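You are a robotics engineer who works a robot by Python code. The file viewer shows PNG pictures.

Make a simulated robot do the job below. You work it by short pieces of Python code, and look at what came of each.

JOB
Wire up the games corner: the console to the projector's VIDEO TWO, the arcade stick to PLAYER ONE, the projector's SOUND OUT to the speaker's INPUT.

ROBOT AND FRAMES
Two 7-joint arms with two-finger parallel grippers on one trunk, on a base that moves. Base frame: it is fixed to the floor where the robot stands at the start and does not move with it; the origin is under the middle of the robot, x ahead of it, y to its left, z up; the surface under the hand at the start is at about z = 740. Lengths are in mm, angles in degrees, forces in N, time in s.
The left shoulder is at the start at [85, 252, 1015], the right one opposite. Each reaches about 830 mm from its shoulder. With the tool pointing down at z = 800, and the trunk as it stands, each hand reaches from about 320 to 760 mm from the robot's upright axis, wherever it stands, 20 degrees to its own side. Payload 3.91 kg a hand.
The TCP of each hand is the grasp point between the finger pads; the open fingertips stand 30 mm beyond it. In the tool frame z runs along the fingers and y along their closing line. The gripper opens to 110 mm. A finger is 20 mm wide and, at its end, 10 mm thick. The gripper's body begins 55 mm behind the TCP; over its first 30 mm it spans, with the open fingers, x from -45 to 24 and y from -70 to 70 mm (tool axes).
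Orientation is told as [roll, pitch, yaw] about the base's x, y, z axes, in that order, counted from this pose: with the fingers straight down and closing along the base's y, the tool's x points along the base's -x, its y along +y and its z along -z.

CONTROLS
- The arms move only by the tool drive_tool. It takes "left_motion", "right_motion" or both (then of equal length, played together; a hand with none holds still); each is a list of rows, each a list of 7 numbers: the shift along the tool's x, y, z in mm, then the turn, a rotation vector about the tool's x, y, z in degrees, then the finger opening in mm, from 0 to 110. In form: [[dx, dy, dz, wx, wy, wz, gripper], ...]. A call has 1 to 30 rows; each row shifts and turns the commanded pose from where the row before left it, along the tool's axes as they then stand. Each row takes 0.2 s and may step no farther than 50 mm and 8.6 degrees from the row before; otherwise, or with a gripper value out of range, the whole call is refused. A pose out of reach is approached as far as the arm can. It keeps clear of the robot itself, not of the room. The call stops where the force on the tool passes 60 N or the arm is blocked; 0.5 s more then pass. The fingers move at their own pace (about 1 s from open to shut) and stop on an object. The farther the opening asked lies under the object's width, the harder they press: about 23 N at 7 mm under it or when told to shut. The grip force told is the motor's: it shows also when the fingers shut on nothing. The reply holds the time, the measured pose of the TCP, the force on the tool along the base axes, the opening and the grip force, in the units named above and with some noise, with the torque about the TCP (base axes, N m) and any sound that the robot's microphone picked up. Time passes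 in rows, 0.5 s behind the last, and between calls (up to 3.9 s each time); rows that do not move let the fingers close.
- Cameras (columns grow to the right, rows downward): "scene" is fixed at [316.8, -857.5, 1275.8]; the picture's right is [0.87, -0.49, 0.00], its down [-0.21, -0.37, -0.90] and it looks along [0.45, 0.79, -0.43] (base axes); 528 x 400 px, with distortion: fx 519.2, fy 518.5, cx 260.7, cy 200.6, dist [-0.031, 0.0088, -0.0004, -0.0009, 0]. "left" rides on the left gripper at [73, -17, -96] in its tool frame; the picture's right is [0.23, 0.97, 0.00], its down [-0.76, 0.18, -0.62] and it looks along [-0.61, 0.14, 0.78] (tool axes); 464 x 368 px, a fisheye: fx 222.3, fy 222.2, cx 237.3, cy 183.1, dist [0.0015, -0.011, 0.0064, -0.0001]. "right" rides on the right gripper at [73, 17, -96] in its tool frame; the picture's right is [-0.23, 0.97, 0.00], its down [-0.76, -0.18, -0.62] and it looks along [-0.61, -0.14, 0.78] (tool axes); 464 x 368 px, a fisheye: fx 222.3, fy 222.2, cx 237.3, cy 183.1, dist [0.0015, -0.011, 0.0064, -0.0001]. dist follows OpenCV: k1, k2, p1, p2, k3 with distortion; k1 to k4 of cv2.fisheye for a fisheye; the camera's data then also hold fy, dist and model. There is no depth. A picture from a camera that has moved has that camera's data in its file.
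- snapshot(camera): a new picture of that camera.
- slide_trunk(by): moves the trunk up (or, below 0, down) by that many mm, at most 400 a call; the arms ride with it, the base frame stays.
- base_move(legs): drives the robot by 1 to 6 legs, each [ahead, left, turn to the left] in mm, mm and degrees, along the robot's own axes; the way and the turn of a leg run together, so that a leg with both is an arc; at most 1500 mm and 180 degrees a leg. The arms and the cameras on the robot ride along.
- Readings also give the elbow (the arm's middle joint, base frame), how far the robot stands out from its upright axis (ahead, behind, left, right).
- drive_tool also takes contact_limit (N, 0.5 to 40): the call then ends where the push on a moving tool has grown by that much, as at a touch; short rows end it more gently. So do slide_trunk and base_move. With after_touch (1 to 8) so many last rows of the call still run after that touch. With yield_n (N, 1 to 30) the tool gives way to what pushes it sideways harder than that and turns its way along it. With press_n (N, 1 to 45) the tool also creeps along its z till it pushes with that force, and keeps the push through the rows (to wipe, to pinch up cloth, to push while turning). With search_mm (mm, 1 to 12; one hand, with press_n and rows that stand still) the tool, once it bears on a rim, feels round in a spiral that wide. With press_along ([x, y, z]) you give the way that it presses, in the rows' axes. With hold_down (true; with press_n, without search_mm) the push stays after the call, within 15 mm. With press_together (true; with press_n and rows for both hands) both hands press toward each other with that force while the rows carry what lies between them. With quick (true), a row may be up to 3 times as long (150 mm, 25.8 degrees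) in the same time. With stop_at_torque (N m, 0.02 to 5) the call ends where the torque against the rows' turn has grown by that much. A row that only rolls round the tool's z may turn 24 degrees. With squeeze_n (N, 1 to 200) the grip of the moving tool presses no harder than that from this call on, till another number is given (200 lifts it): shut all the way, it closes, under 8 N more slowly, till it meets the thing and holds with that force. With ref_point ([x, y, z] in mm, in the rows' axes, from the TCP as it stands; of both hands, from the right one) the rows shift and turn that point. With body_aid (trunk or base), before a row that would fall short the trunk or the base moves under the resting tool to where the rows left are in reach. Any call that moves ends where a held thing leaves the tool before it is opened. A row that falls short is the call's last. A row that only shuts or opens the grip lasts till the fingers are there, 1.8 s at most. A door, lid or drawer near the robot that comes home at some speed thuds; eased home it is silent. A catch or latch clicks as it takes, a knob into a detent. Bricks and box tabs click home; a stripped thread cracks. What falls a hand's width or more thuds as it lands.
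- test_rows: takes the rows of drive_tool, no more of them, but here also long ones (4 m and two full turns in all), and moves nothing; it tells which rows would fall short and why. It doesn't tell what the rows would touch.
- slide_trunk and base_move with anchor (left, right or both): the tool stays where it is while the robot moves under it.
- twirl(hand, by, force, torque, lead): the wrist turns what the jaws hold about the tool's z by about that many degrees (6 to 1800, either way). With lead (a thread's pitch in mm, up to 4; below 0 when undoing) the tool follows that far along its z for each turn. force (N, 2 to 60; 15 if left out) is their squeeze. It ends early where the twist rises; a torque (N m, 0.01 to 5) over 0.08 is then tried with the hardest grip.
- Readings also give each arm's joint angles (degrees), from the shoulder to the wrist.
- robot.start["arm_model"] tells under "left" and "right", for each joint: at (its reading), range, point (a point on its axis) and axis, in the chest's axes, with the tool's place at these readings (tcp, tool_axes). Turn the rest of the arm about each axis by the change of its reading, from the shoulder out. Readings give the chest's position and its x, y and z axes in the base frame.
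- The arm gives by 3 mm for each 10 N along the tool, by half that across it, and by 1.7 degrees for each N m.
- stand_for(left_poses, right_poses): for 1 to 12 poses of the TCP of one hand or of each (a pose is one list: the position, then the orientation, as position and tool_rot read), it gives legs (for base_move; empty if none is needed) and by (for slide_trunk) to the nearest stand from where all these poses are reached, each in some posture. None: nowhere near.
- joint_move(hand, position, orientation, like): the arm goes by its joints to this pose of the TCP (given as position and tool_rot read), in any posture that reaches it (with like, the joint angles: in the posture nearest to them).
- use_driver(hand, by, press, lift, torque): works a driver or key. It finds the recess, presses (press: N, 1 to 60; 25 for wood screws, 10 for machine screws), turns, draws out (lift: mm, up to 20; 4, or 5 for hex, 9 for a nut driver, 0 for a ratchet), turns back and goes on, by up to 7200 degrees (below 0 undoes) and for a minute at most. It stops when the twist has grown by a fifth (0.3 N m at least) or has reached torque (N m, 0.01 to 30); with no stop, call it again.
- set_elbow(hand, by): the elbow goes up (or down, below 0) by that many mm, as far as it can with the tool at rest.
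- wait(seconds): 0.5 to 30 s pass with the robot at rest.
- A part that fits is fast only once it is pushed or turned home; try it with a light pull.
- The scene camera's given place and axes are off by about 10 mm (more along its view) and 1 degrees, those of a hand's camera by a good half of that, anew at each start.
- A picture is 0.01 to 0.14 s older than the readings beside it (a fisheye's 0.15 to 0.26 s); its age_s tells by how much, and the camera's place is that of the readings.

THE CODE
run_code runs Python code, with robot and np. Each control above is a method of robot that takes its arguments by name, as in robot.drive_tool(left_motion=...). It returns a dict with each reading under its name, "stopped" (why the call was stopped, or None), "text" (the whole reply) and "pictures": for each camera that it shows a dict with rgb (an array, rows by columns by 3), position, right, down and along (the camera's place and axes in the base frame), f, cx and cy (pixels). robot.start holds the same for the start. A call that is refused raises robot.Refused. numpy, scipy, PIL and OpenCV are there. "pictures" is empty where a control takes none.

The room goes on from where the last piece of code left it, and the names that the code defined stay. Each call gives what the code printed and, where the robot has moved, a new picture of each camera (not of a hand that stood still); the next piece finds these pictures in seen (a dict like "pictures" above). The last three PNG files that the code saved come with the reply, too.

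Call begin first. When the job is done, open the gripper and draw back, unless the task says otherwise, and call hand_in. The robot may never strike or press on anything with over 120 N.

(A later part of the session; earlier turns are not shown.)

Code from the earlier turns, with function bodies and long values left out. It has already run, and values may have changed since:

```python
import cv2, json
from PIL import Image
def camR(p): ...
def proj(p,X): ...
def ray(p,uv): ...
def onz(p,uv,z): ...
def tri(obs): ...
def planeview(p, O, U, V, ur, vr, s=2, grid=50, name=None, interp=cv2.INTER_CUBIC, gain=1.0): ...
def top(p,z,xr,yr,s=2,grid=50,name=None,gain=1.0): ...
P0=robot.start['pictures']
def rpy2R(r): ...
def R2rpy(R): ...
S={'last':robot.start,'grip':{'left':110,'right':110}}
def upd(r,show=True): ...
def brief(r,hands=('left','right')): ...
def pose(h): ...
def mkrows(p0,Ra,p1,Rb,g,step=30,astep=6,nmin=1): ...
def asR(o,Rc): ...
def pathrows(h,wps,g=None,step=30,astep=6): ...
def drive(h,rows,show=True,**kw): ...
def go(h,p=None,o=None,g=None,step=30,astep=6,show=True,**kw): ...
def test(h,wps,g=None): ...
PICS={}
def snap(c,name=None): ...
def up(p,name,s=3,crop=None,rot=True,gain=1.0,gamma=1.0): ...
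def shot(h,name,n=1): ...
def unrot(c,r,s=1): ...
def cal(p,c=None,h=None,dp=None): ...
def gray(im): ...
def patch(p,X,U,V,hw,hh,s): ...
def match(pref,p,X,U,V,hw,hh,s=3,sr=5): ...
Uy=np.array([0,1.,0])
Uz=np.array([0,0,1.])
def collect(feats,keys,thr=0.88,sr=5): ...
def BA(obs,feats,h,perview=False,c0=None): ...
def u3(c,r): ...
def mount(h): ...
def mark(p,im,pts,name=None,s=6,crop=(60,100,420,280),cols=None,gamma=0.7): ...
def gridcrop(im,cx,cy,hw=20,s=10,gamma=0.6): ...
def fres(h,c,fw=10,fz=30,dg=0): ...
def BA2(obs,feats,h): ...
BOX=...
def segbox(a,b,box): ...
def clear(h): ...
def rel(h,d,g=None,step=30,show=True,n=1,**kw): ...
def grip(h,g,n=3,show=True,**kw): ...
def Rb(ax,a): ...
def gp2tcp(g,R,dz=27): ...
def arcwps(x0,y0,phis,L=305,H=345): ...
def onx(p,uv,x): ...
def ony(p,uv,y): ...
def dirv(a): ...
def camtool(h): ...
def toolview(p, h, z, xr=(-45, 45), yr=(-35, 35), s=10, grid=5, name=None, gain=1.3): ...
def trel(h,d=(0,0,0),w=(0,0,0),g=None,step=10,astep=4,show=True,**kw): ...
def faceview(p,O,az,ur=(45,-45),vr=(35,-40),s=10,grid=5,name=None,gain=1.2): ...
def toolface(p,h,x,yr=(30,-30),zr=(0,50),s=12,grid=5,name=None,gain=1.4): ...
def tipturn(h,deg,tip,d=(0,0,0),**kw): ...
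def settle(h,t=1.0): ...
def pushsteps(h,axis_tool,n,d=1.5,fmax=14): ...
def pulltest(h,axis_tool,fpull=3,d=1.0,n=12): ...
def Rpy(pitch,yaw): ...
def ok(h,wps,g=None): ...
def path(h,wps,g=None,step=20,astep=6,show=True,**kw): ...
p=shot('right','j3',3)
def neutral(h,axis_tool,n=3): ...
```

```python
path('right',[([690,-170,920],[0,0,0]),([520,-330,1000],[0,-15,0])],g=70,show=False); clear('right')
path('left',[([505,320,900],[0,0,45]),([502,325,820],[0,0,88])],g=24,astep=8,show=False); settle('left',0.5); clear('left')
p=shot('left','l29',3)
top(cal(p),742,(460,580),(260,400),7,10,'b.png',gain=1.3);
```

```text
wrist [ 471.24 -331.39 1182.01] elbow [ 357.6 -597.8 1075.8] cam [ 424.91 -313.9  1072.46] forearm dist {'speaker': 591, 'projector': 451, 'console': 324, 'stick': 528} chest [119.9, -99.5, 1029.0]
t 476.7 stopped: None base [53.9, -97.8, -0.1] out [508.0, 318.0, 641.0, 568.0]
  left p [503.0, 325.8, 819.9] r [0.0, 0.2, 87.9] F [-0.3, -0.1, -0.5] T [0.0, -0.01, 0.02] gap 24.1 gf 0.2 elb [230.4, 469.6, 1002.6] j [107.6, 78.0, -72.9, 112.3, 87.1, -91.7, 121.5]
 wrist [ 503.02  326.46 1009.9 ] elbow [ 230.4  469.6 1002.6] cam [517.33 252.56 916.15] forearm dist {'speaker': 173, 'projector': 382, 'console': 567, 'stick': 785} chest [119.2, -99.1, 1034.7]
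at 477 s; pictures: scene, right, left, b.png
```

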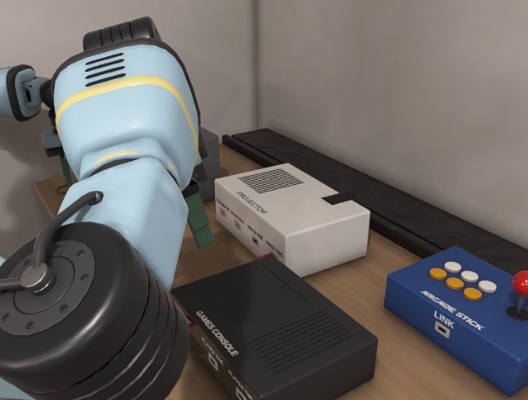

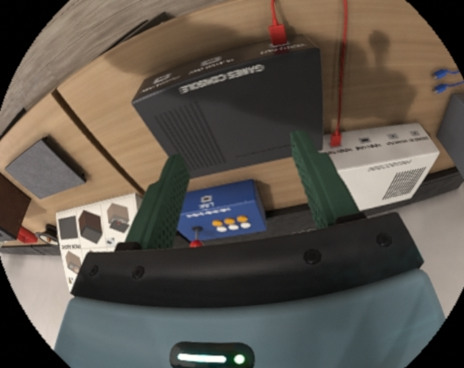

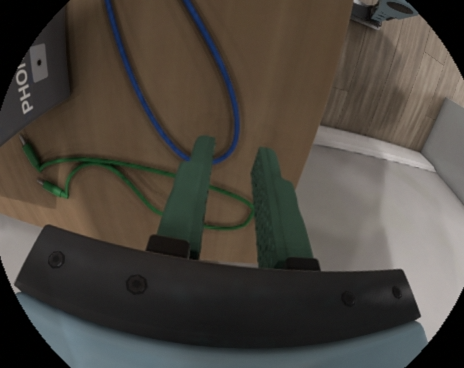

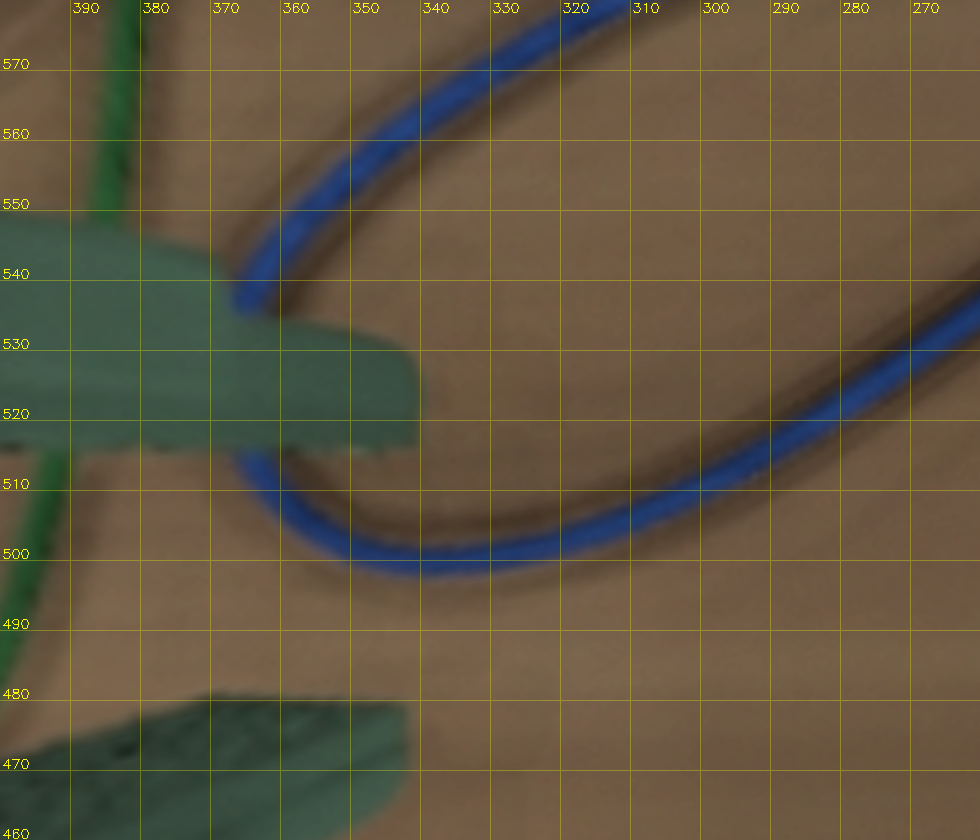

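```python
go('left',[501.5,341,783],[0,0,84],g=20,step=12,show=False)
r=rel('left',[0,0,-18],step=1.0,contact_limit=4)
grip('left',0,5)
Ry=rpy2R([0,0,70])
wps=[([510,320,840],rpy2R([0,0,80])),([540,230,980],Rb('y',-20)@Ry),([570,140,1090],Rb('y',-35)@Ry),([575,90,1200],Rb('y',-50)@Ry)]
path('left',wps,step=12); clear('left')
p=shot('left','l30',1); up(p,'a.png',s=2,gamma=0.8)
```

```text
t 481.7 stopped: stopped in row 17 (left hand): the force on the tool changed by as much as was asked; the commanded pose now lies on the row's line, as far along as the tool got base [53.9, -97.8, -0.1] out [508.0, 319.0, 641.0, 568.0]
  left p [502.4, 340.3, 770.1] r [-0.1, 0.1, 84.1] F [0.9, -0.5, 0.4] T [0.03, 0.0, 0.01] gap 19.6 gf 0.0 elb [224.2, 471.9, 988.8] j [101.1, 78.8, -73.2, 110.4, 83.5, -85.4, 115.3]
  >> left joints allow a turn about the tool's z of: [280.0, -50.0]
  >> stopped in row 17 (left hand): the force on the tool changed by as much as was asked; the commanded pose now lies on the row's line, as far along as the tool got
t 483.2 stopped: None base [53.9, -97.8, -0.1] out [508.0, 319.0, 641.0, 568.0]
  left p [502.4, 340.2, 770.1] r [-0.1, 0.1, 84.1] F [0.5, 0.4, 0.4] T [-0.02, -0.01, 0.0] gap 2.9 gf 23.2 elb [224.2, 471.9, 988.8] j [101.1, 78.8, -73.2, 110.4, 83.5, -85.4, 115.3]
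  >> left joints allow a turn about the tool's z of: [280.0, -50.0]
t 493.7 stopped: None base [53.9, -97.8, -0.1] out [555.0, 318.0, 515.0, 567.0]
  left p [574.5, 87.6, 1198.3] r [-48.0, -15.7, 76.9] F [-0.2, 0.1, -1.9] T [-0.02, 0.02, 0.0] gap 2.9 gf 23.8 elb [376.7, 341.2, 1155.0] j [151.8, 39.0, -65.8, 107.7, 75.6, -104.3, 132.8]
  >> left joints allow a turn about the tool's z of: [300.0, -40.0]
 wrist [ 429.18   86.1  1320.69] elbow [ 376.7  341.2 1155. ] cam [ 495.45   12.48 1252.55] forearm dist {'speaker': 362, 'projector': 536, 'console': 593, 'stick': 789} chest [120.7, -98.6, 1030.1]
at 494 s; pictures: scene, left, a.png
```

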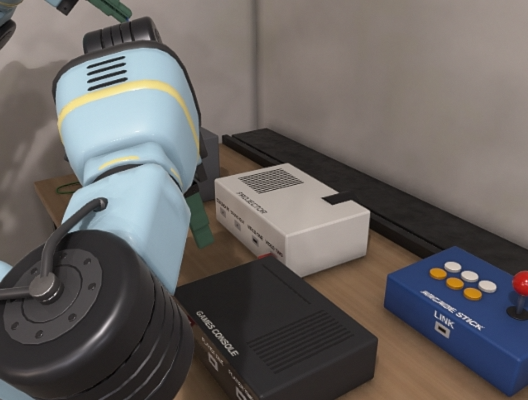

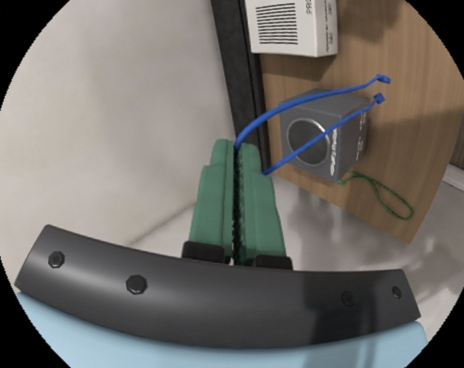

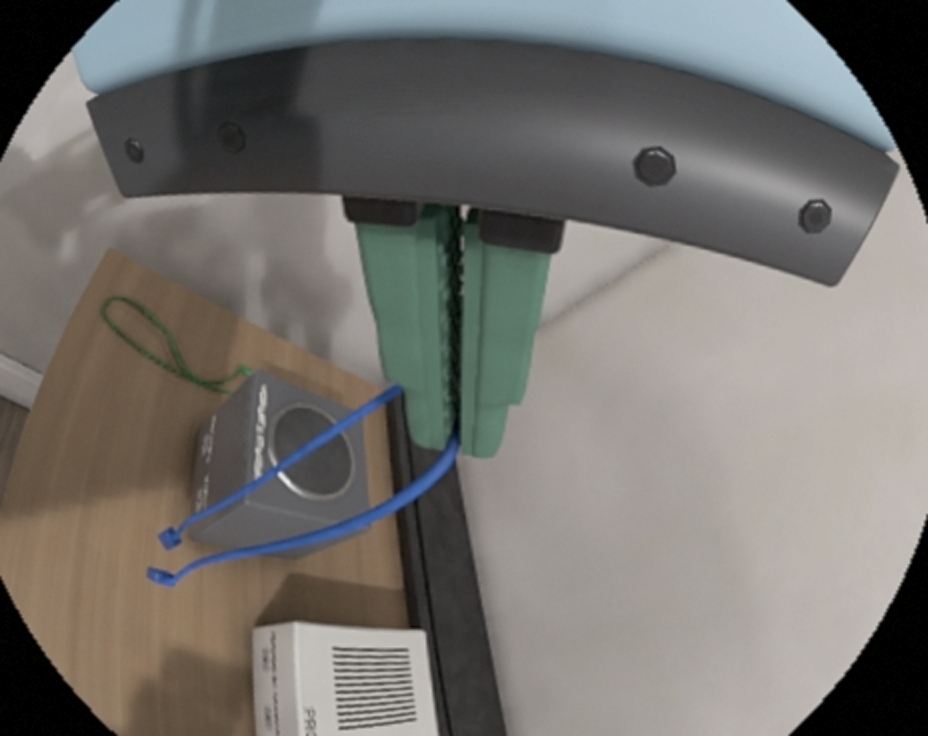

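```python
R6=Rb('y',-50)@Ry
path('left',[([575,90,1245],R6)],step=8,show=False)
path('right',[([480,-330,910],[0,-15,0])],show=False); clear('right')
r=robot.base_move(legs=[[56,-182,0],[0,0,-45]]); upd(r)
r=robot.wait(seconds=3); upd(r,False)
p=shot('left','l31',1); up(p,'a.png',s=2,gamma=0.8)
top(cal(p),740,(420,1000),(-850,-300),1.8,50,'b.png',gain=1.2);
```

```text
wrist [ 431.87 -329.53 1092.6 ] elbow [ 335.  -616.3 1035.4] cam [ 385.29 -312.37  983.1 ] forearm dist {'speaker': 568, 'projector': 416, 'console': 289, 'stick': 502} chest [120.2, -99.2, 1034.5]
t 502.4 stopped: None base [108.6, -284.7, -44.2] out [556.0, 318.0, 505.0, 588.0]
  left p [614.8, -514.1, 1244.1] r [-48.1, -15.1, 32.3] F [-0.3, 0.2, -0.1] T [0.03, 0.0, 0.01] gap 2.9 gf 22.7 elb [637.0, -200.7, 1181.9] j [155.6, 36.6, -65.1, 100.2, 77.2, -105.3, 128.5]
  right p [251.3, -745.3, 910.5] r [0.1, -15.2, -44.6] F [0.4, -0.1, -0.2] T [0.01, -0.01, 0.02] gap 70.1 gf 0.2 elb [-51.0, -854.7, 1035.3] j [126.0, 58.1, -76.5, 134.7, -93.8, 96.3, -104.3]
at 506 s; pictures: scene, right, left, a.png, b.png
```

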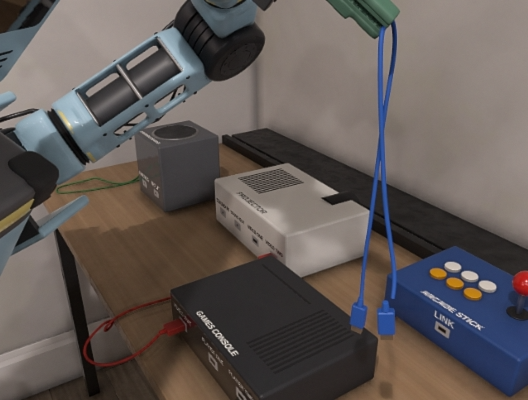

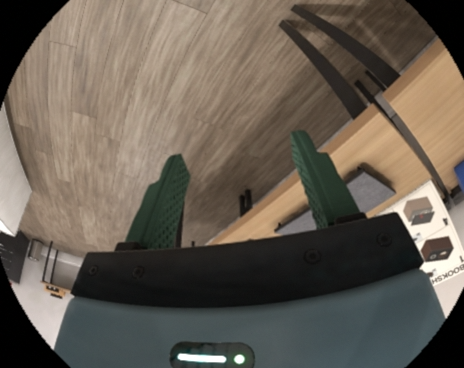

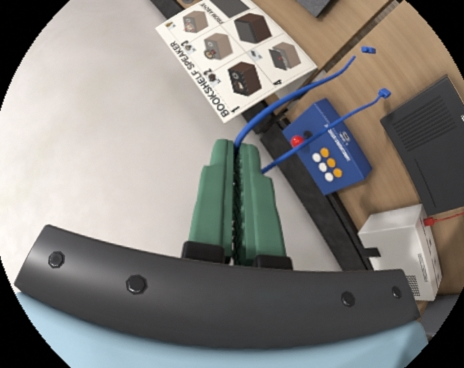

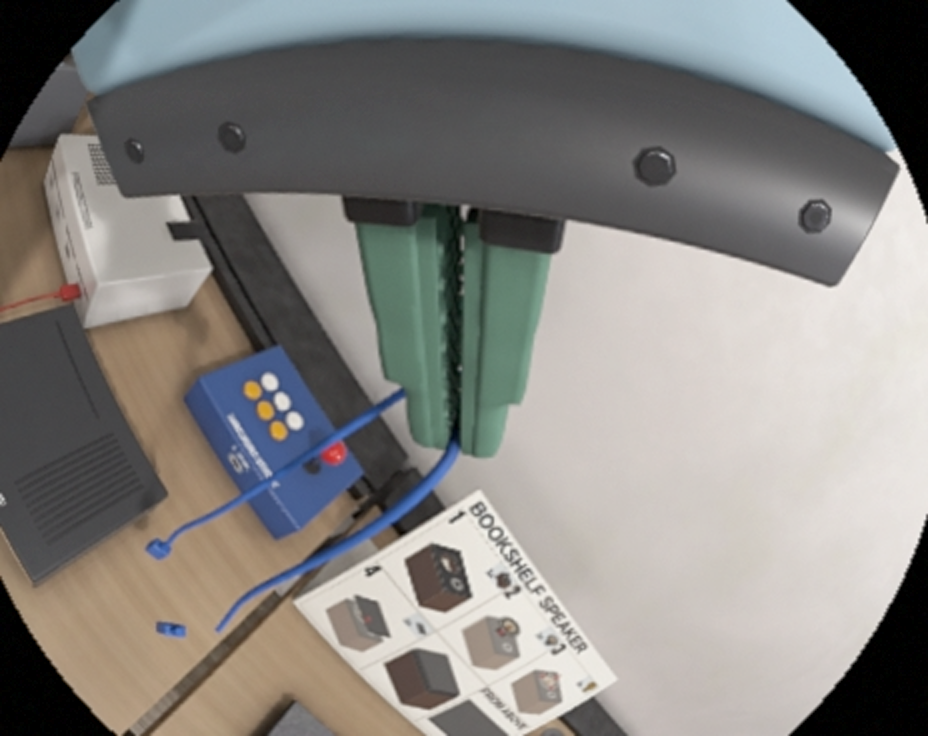

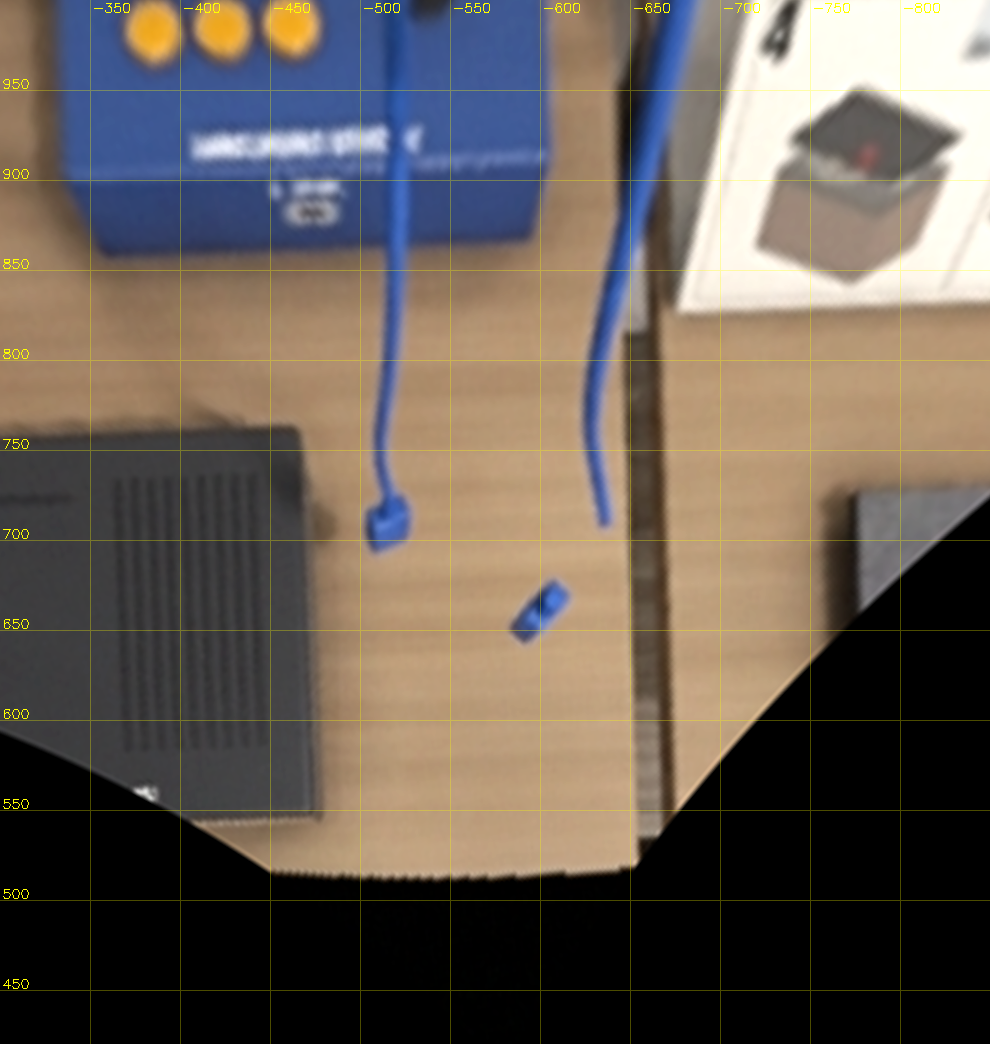

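```python
p_,R7=pose('left')
tgt=gp2tcp([765,-548,1190],R7)
print(tgt)
path('left',[(tgt,R7)],step=6,show=False)
r=robot.wait(seconds=25); upd(r,False)
ims=[]
for i in range(3):
    r=robot.wait(seconds=0.5); upd(r,False); ims.append(snap('scene')['rgb'][:,300:528])
Image.fromarray(cv2.resize(np.hstack(ims),None,fx=2,fy=2,interpolation=cv2.INTER_CUBIC)).save('a.png')
```

```text
[ 750.29 -533.52 1207.41]
at 541 s; pictures: scene, left, a.png
```

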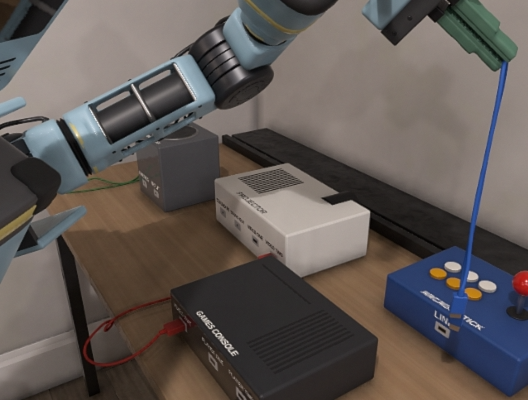

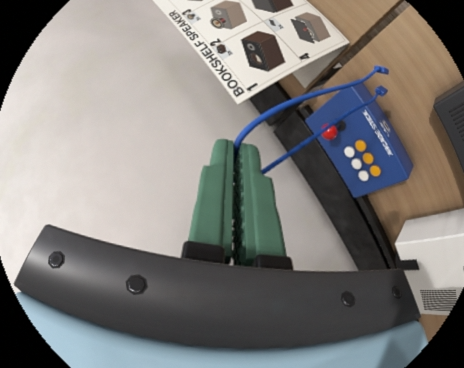

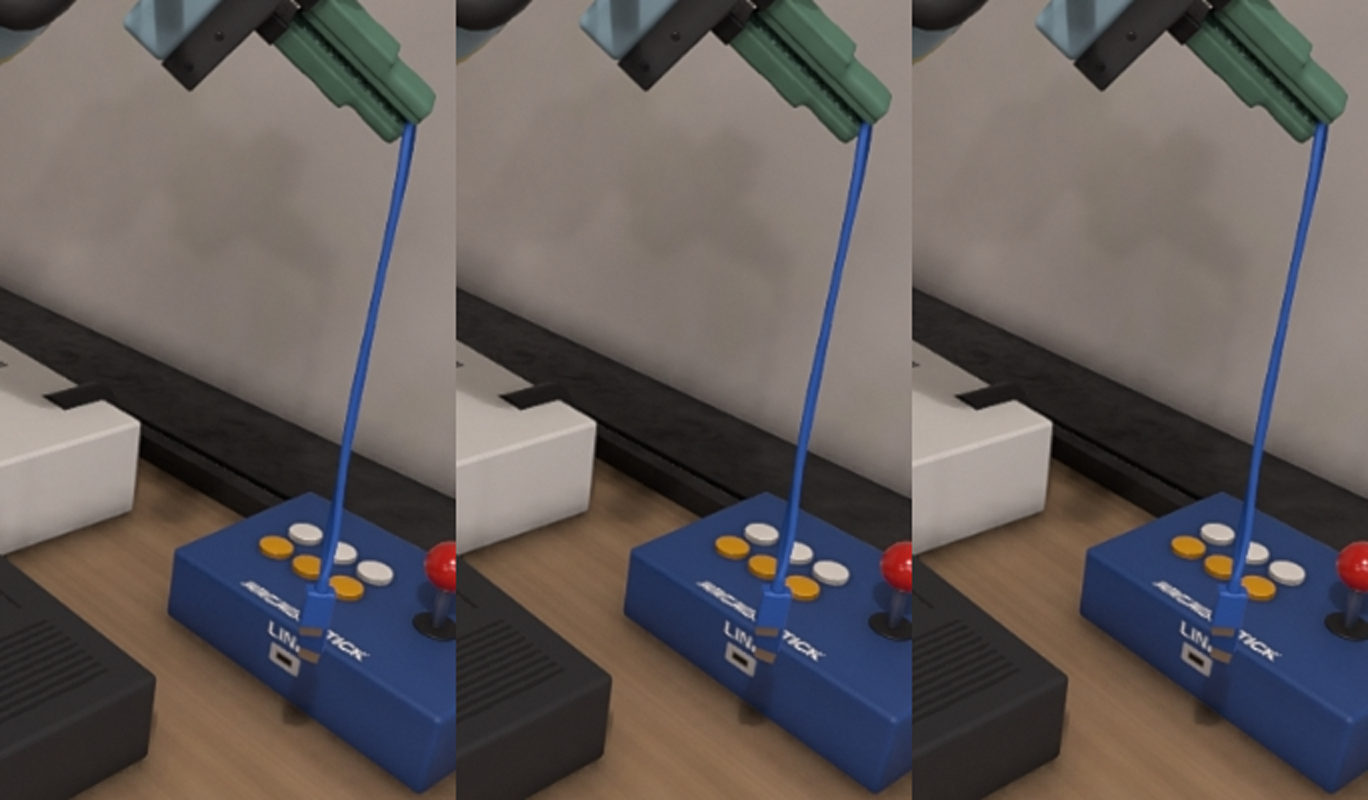

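```python
Rv=Rb('z',-44.2)@Ry
def Rt(t): return Rb('z',-44.2)@Rb('y',-t)@Ry
G1=[([765,-548,1105],48),([740,-548,1080],44),([700,-548,1045],38),([650,-550,995],30),([610,-552,945],22)]
wps=[(gp2tcp(g,Rt(t)),Rt(t)) for g,t in G1]
path('left',wps,step=7); clear('left')
p=shot('left','l32',1); up(p,'a.png',s=2,gamma=0.8)
```

```text
t 551.4 stopped: None base [108.6, -284.7, -44.2] out [573.0, 320.0, 505.0, 587.0]
  left p [603.0, -545.4, 967.6] r [-20.9, -7.3, 27.3] F [0.0, -0.3, 0.0] T [-0.01, -0.01, 0.02] gap 2.7 gf 23.0 elb [674.0, -222.2, 1062.8] j [133.9, 38.3, -76.4, 110.6, 81.8, -98.5, 140.8]
  >> left joints allow a turn about the tool's z of: [310.0, -30.0]
 wrist [ 551.87 -495.51 1143.66] elbow [ 674.  -222.2 1062.8] cam [ 519.42 -567.87 1053.3 ] forearm dist {'speaker': 416, 'projector': 230, 'console': 250, 'stick': 330} chest [158.3, -331.2, 1021.8]
at 551 s; pictures: scene, left, a.png
```

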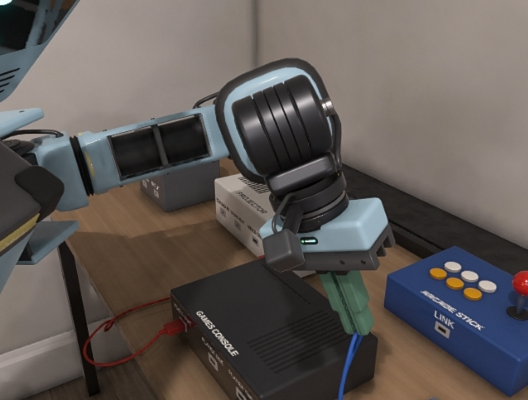

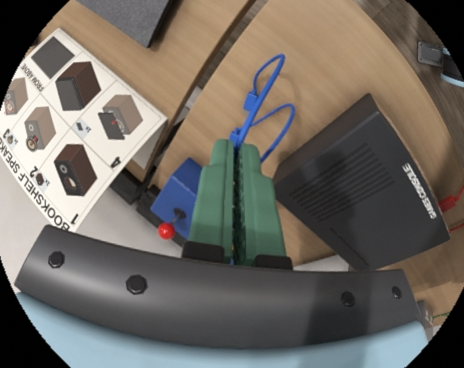

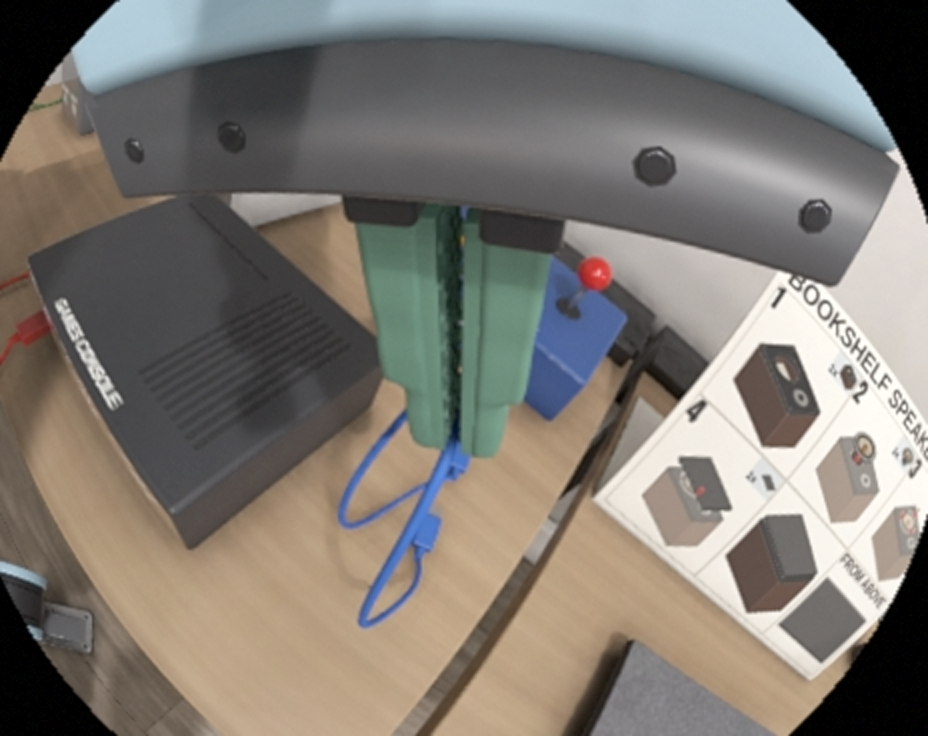

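```python
Ra=Rb('z',-44.2)@Rb('y',-10)@rpy2R([0,0,78]); Rc=rpy2R([0,0,42])
wps=[(gp2tcp([560,-545,865],Ra),Ra),(gp2tcp([515,-545,775],Rc),Rc)]
path('left',wps,step=7); clear('left')
p=shot('left','l33',1); up(p,'a.png',s=2,gamma=0.8)
```

```text
t 557.3 stopped: None base [108.6, -284.8, -44.2] out [531.0, 319.0, 455.0, 587.0]
  left p [515.3, -543.9, 801.2] r [-0.1, -0.5, 41.5] F [0.1, -0.2, 0.4] T [0.04, 0.0, 0.0] gap 2.7 gf 23.2 elb [656.6, -271.9, 971.9] j [116.1, 29.8, -83.9, 109.3, 83.2, -94.5, 164.9]
  >> left joints allow a turn about the tool's z of: [330.0, -10.0]
 wrist [ 513.84 -544.75  991.19] elbow [ 656.6 -271.9  971.9] cam [ 471.15 -605.43  896.59] forearm dist {'speaker': 441, 'projector': 167, 'console': 159, 'stick': 261} chest [157.1, -330.6, 1027.6]
at 557 s; pictures: scene, left, a.png
```

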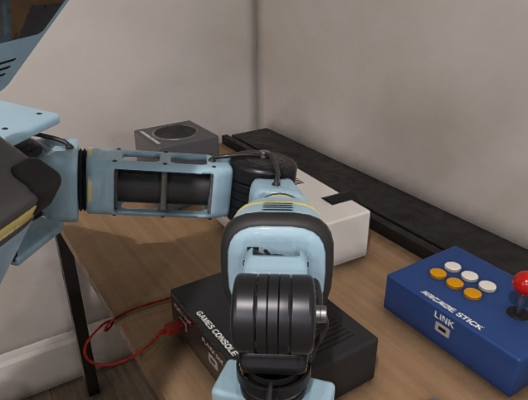

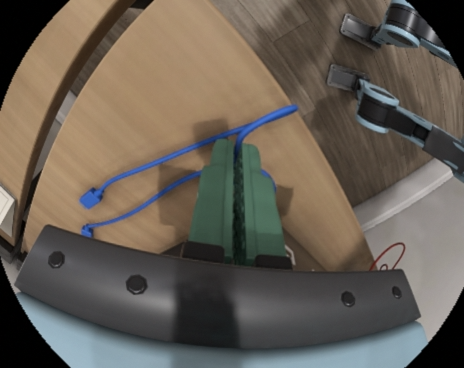

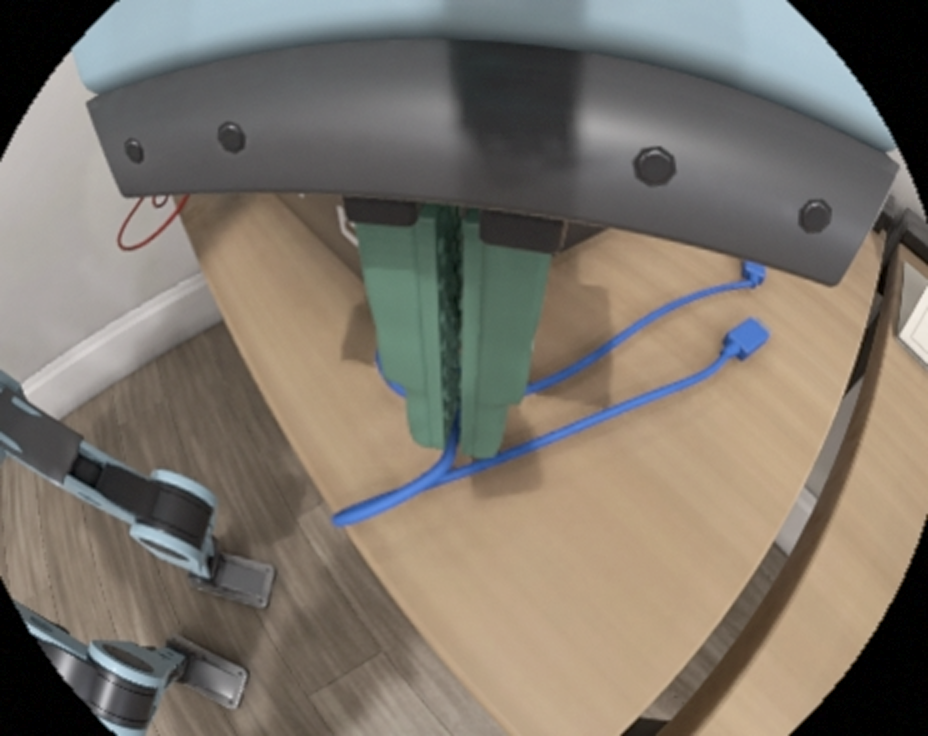

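```python
rel('left',[3,0,-14],step=4,show=False)
grip('left',20,4,show=False)
rel('left',[0,0,40],step=8,show=False)
path('left',[([640,-520,930],[0,0,0])],g=70,show=False); settle('left',1); clear('left')
p=shot('left','l34',2); up(p,'a.png',s=2,gamma=0.8)
top(cal(p),748,(450,800),(-680,-440),3.5,20,'b.png',gain=1.2);
```

```text
t 564.5 stopped: None base [108.6, -284.8, -44.2] out [603.0, 318.0, 509.0, 587.0]
  left p [639.8, -521.1, 929.6] r [-0.1, 0.3, -0.2] F [0.1, 0.6, -0.4] T [0.0, -0.02, 0.0] gap 69.9 gf 0.1 elb [673.9, -221.7, 1044.8] j [129.7, 38.7, -79.8, 95.0, 95.5, -102.8, 101.6]
 wrist [ 640.8  -520.77 1119.6 ] elbow [ 673.9 -221.7 1044.8] cam [ 567.25 -537.68 1026.01] forearm dist {'speaker': 409, 'projector': 213, 'console': 232, 'stick': 313} chest [157.3, -330.5, 1030.1]
at 564 s; pictures: scene, left, a.png, b.png
```

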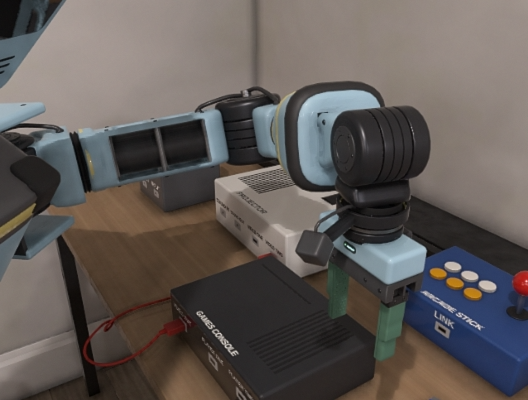

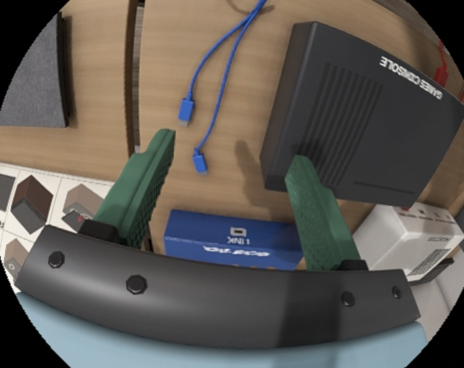

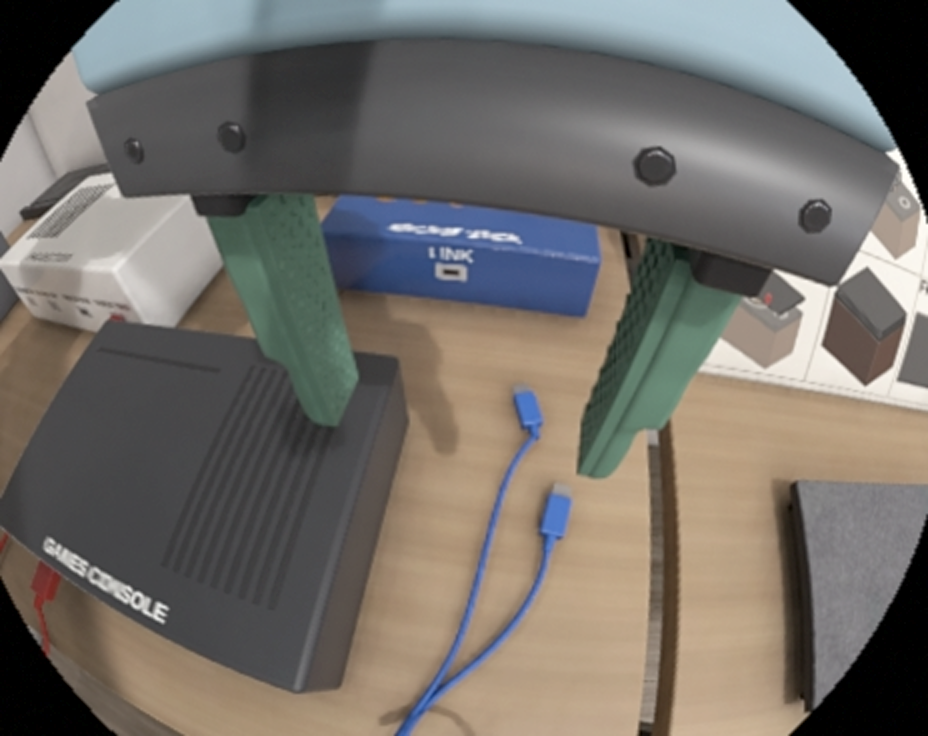

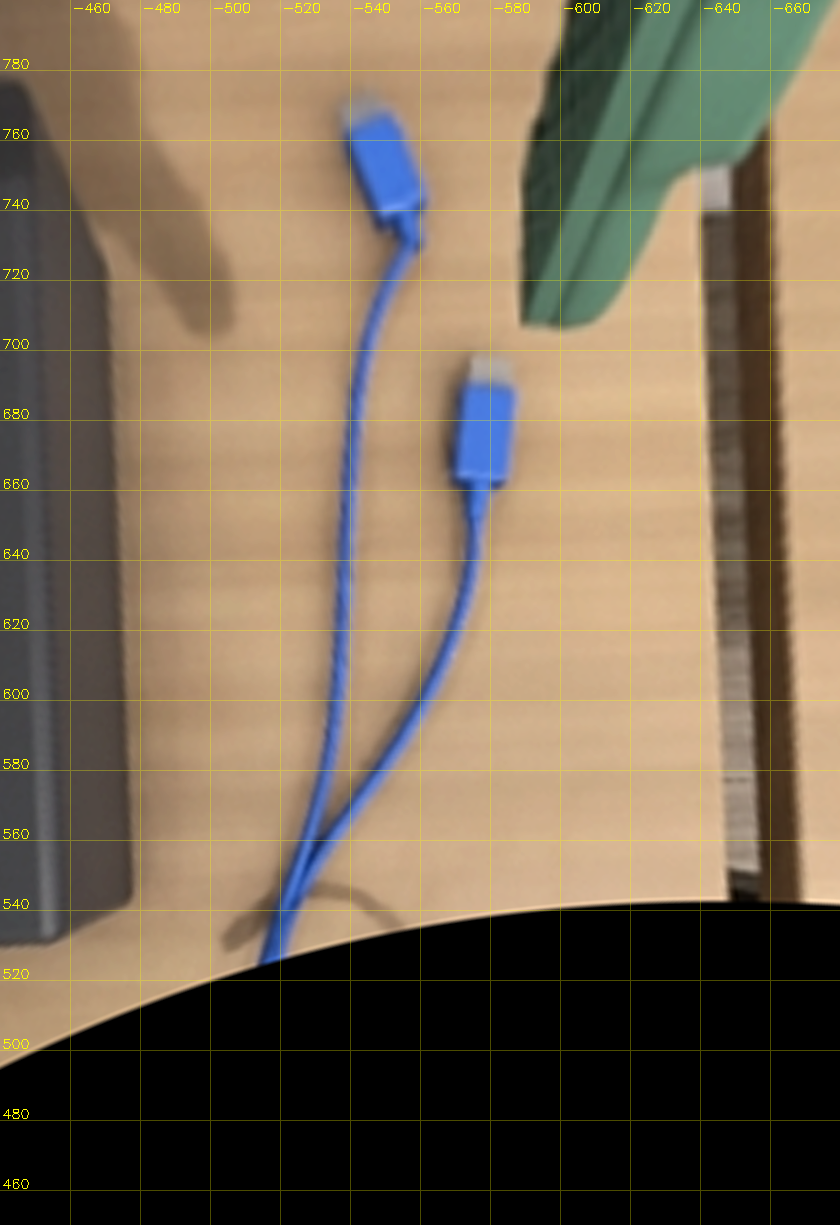

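```python
def rel2abs(v):
    x,y,hd=S['last']['robot x, y, heading']; return np.array([x,y,0])+Rb('z',hd)@np.array(v,float)
def Rrel(rpy):
    return Rb('z',S['last']['robot x, y, heading'][2])@rpy2R(rpy)
path('left',[(rel2abs([470,300,1010]),Rrel([0,-15,0]))],g=60,show=False); clear('left')
path('right',[(rel2abs([450,-250,1000]),Rrel([0,-15,0]))],g=60,show=False); clear('right')
r=robot.base_move(legs=[[0,0,44.2],[95,50,0]]); upd(r)
print(tri([(cal(PICS['l32']),unrot(594,273,2)),(cal(PICS['l31']),unrot(333,453,2)),(P0['scene'],(525,283))]))
p=shot('right','r17',2); up(p,'a.png',s=2,gamma=0.8)
```

```text
wrist [ 618.84 -362.87 1193.94] elbow [ 667.8  -87.3 1064.9] cam [ 574.08 -342.84 1084.17] forearm dist {'speaker': 295, 'projector': 234, 'console': 278, 'stick': 393} chest [157.5, -329.2, 1029.8]
 wrist [ 224.23 -743.44 1184.13] elbow [ -42.5 -851.  1063. ] cam [ 202.81 -699.13 1074.44] forearm dist {'speaker': 1037, 'projector': 818, 'console': 543, 'stick': 739} chest [157.5, -329.4, 1029.8]
t 571.4 stopped: None base [201.6, -230.2, -0.1] out [500.0, 318.0, 604.0, 582.0]
  left p [675.4, 67.9, 1008.9] r [0.0, -15.0, 0.2] F [0.3, -0.9, 0.6] T [0.0, -0.02, -0.01] gap 59.9 gf 0.0 elb [466.7, 299.7, 1066.3] j [136.6, 61.4, -71.0, 117.6, 96.3, -105.2, 56.9]
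  right p [655.6, -481.2, 1000.1] r [-0.1, -14.9, 0.3] F [0.5, 0.7, -0.7] T [0.0, 0.02, 0.02] gap 60.0 gf 0.0 elb [494.8, -742.9, 1062.8] j [134.2, 55.6, -68.5, 122.8, -83.4, 105.7, -112.9]
(array([ 922.81, -529.51,  873.15]), [array([-1.8,  2.5]), array([3.2, 0. ]), array([4.3, 1.5])])
at 571 s; pictures: scene, right, left, a.png
```

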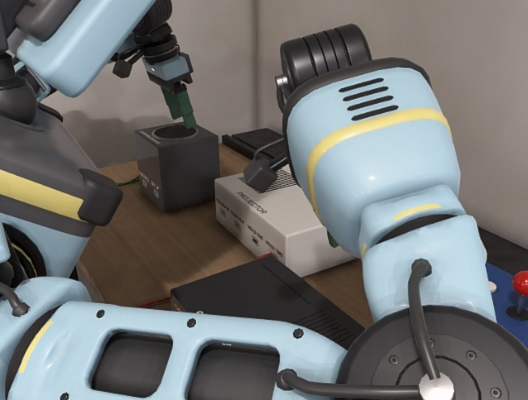

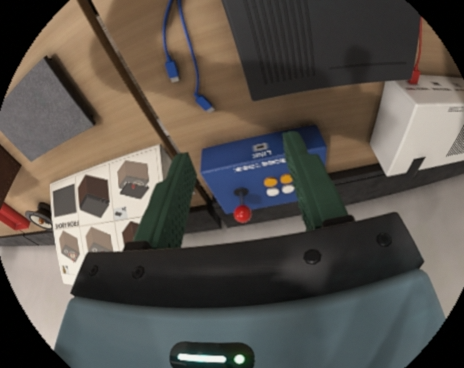

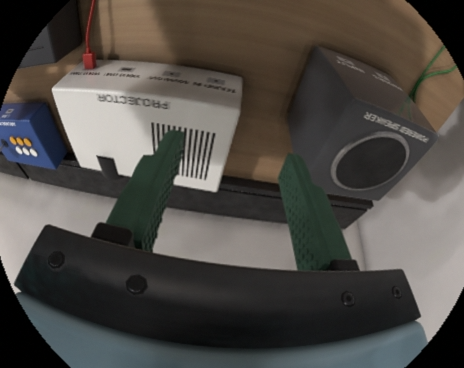

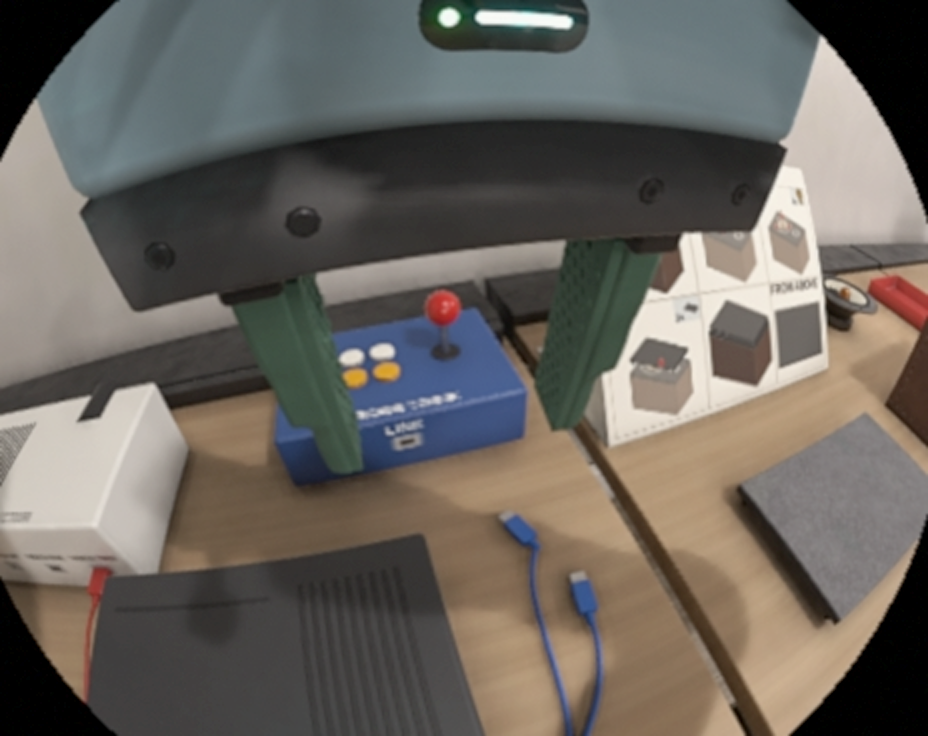

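```python
BOX['card']=([825,-900,742],[950,-672,1000])
path('right',[([770,-440,880],[0,-20,0])],g=90,show=False); settle('right',0.7); clear('right')
p=shot('right','k0',3)
path('right',[([790,-520,830],[0,-15,10])],g=90,show=False); settle('right',0.7); clear('right')
p=shot('right','k1',3)
ims=[planeview(cal(PICS[k]),[856,0,0],Uy,Uz,(-340,-600),(820,730),5,10,gain=1.3) for k in('k0','k1')]
Image.fromarray(np.vstack(ims)).save('a.png')
top(cal(p),749,(700,800),(-600,-500),8,10,'b.png',gain=1.2);
```

```text
t 574.4 stopped: None base [202.0, -230.0, -0.1] out [590.0, 319.0, 604.0, 536.0]
  right p [771.0, -439.5, 879.6] r [0.2, -20.1, -0.2] F [0.4, 0.0, 0.3] T [-0.02, 0.01, 0.02] gap 89.9 gf 0.0 elb [544.6, -697.7, 1004.5] j [120.5, 44.8, -77.5, 108.6, -107.7, 90.5, -118.1]
 wrist [ 705.7  -439.94 1058.03] elbow [ 544.6 -697.7 1004.5] cam [ 669.49 -422.48  944.72] forearm dist {'speaker': 622, 'projector': 317, 'console': 231, 'stick': 283, 'card': 227} chest [271.2, -232.1, 1029.1]
t 576.4 stopped: None base [202.0, -230.0, -0.1] out [617.0, 319.0, 604.0, 572.0]
  right p [789.1, -520.6, 830.4] r [-0.4, -15.2, 10.4] F [0.4, 0.5, 0.2] T [0.01, -0.01, 0.02] gap 89.9 gf 0.1 elb [508.6, -734.5, 991.1] j [116.6, 53.0, -79.4, 100.7, -103.6, 82.9, -143.0]
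 wrist [ 739.86 -528.29 1013.75] elbow [ 508.6 -734.5  991.1] cam [ 691.9  -520.48  903.78] forearm dist {'speaker': 701, 'projector': 361, 'console': 205, 'stick': 227, 'card': 164} chest [270.7, -231.2, 1028.2]
at 576 s; pictures: scene, right, a.png, b.png
```

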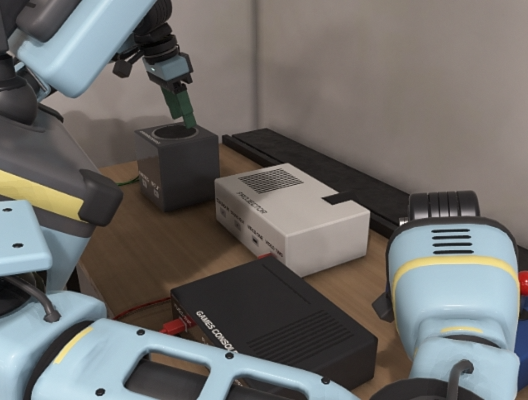

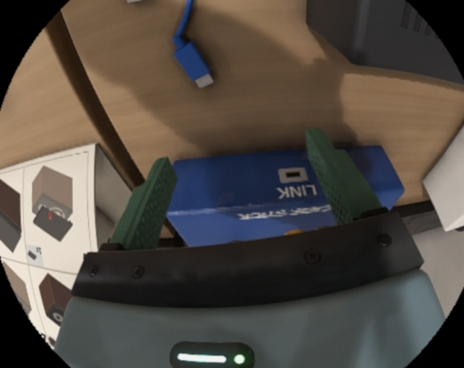

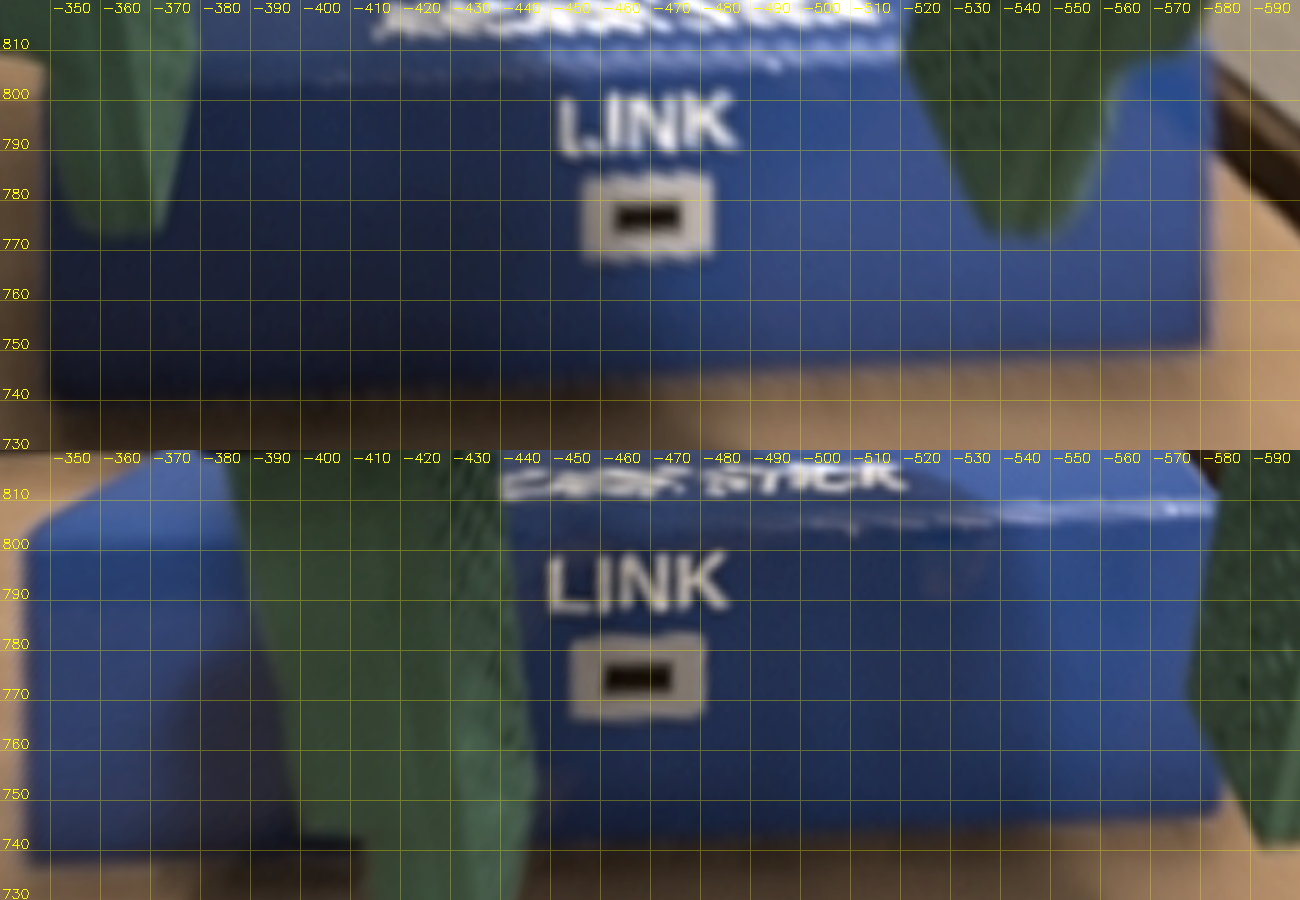

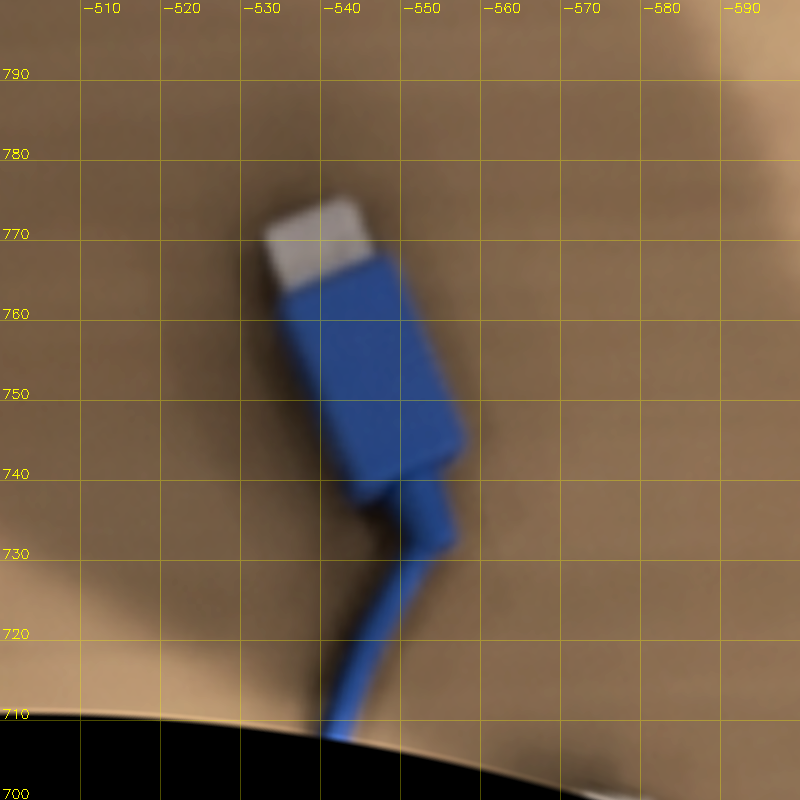

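```python
az=21.5; G=np.array([753.3,-547,0])-3.3*dirv(az)
path('right',[([G[0],G[1],830],[0,0,az]),([G[0],G[1],800],[0,0,az])],g=28,show=False); settle('right',0.7); clear('right')
p=shot('right','r18',3)
toolview(p,'right',pose('right')[0][2]-748.5,name='b.png');
```

```text
t 578.7 stopped: None base [202.0, -230.0, -0.1] out [601.0, 319.0, 604.0, 574.0]
  right p [749.9, -546.6, 800.6] r [0.3, 0.2, 21.5] F [0.0, -0.3, 0.2] T [0.04, -0.03, 0.03] gap 28.6 gf 0.0 elb [506.4, -736.7, 981.2] j [115.1, 53.7, -81.1, 97.0, -95.2, 91.8, -158.6]
 wrist [ 750.88 -547.28  990.6 ] elbow [ 506.4 -736.7  981.2] cam [ 676.25 -557.88  896.94] forearm dist {'speaker': 717, 'projector': 368, 'console': 188, 'stick': 202, 'card': 144} chest [270.7, -231.2, 1028.2]
at 579 s; pictures: scene, right, b.png
```

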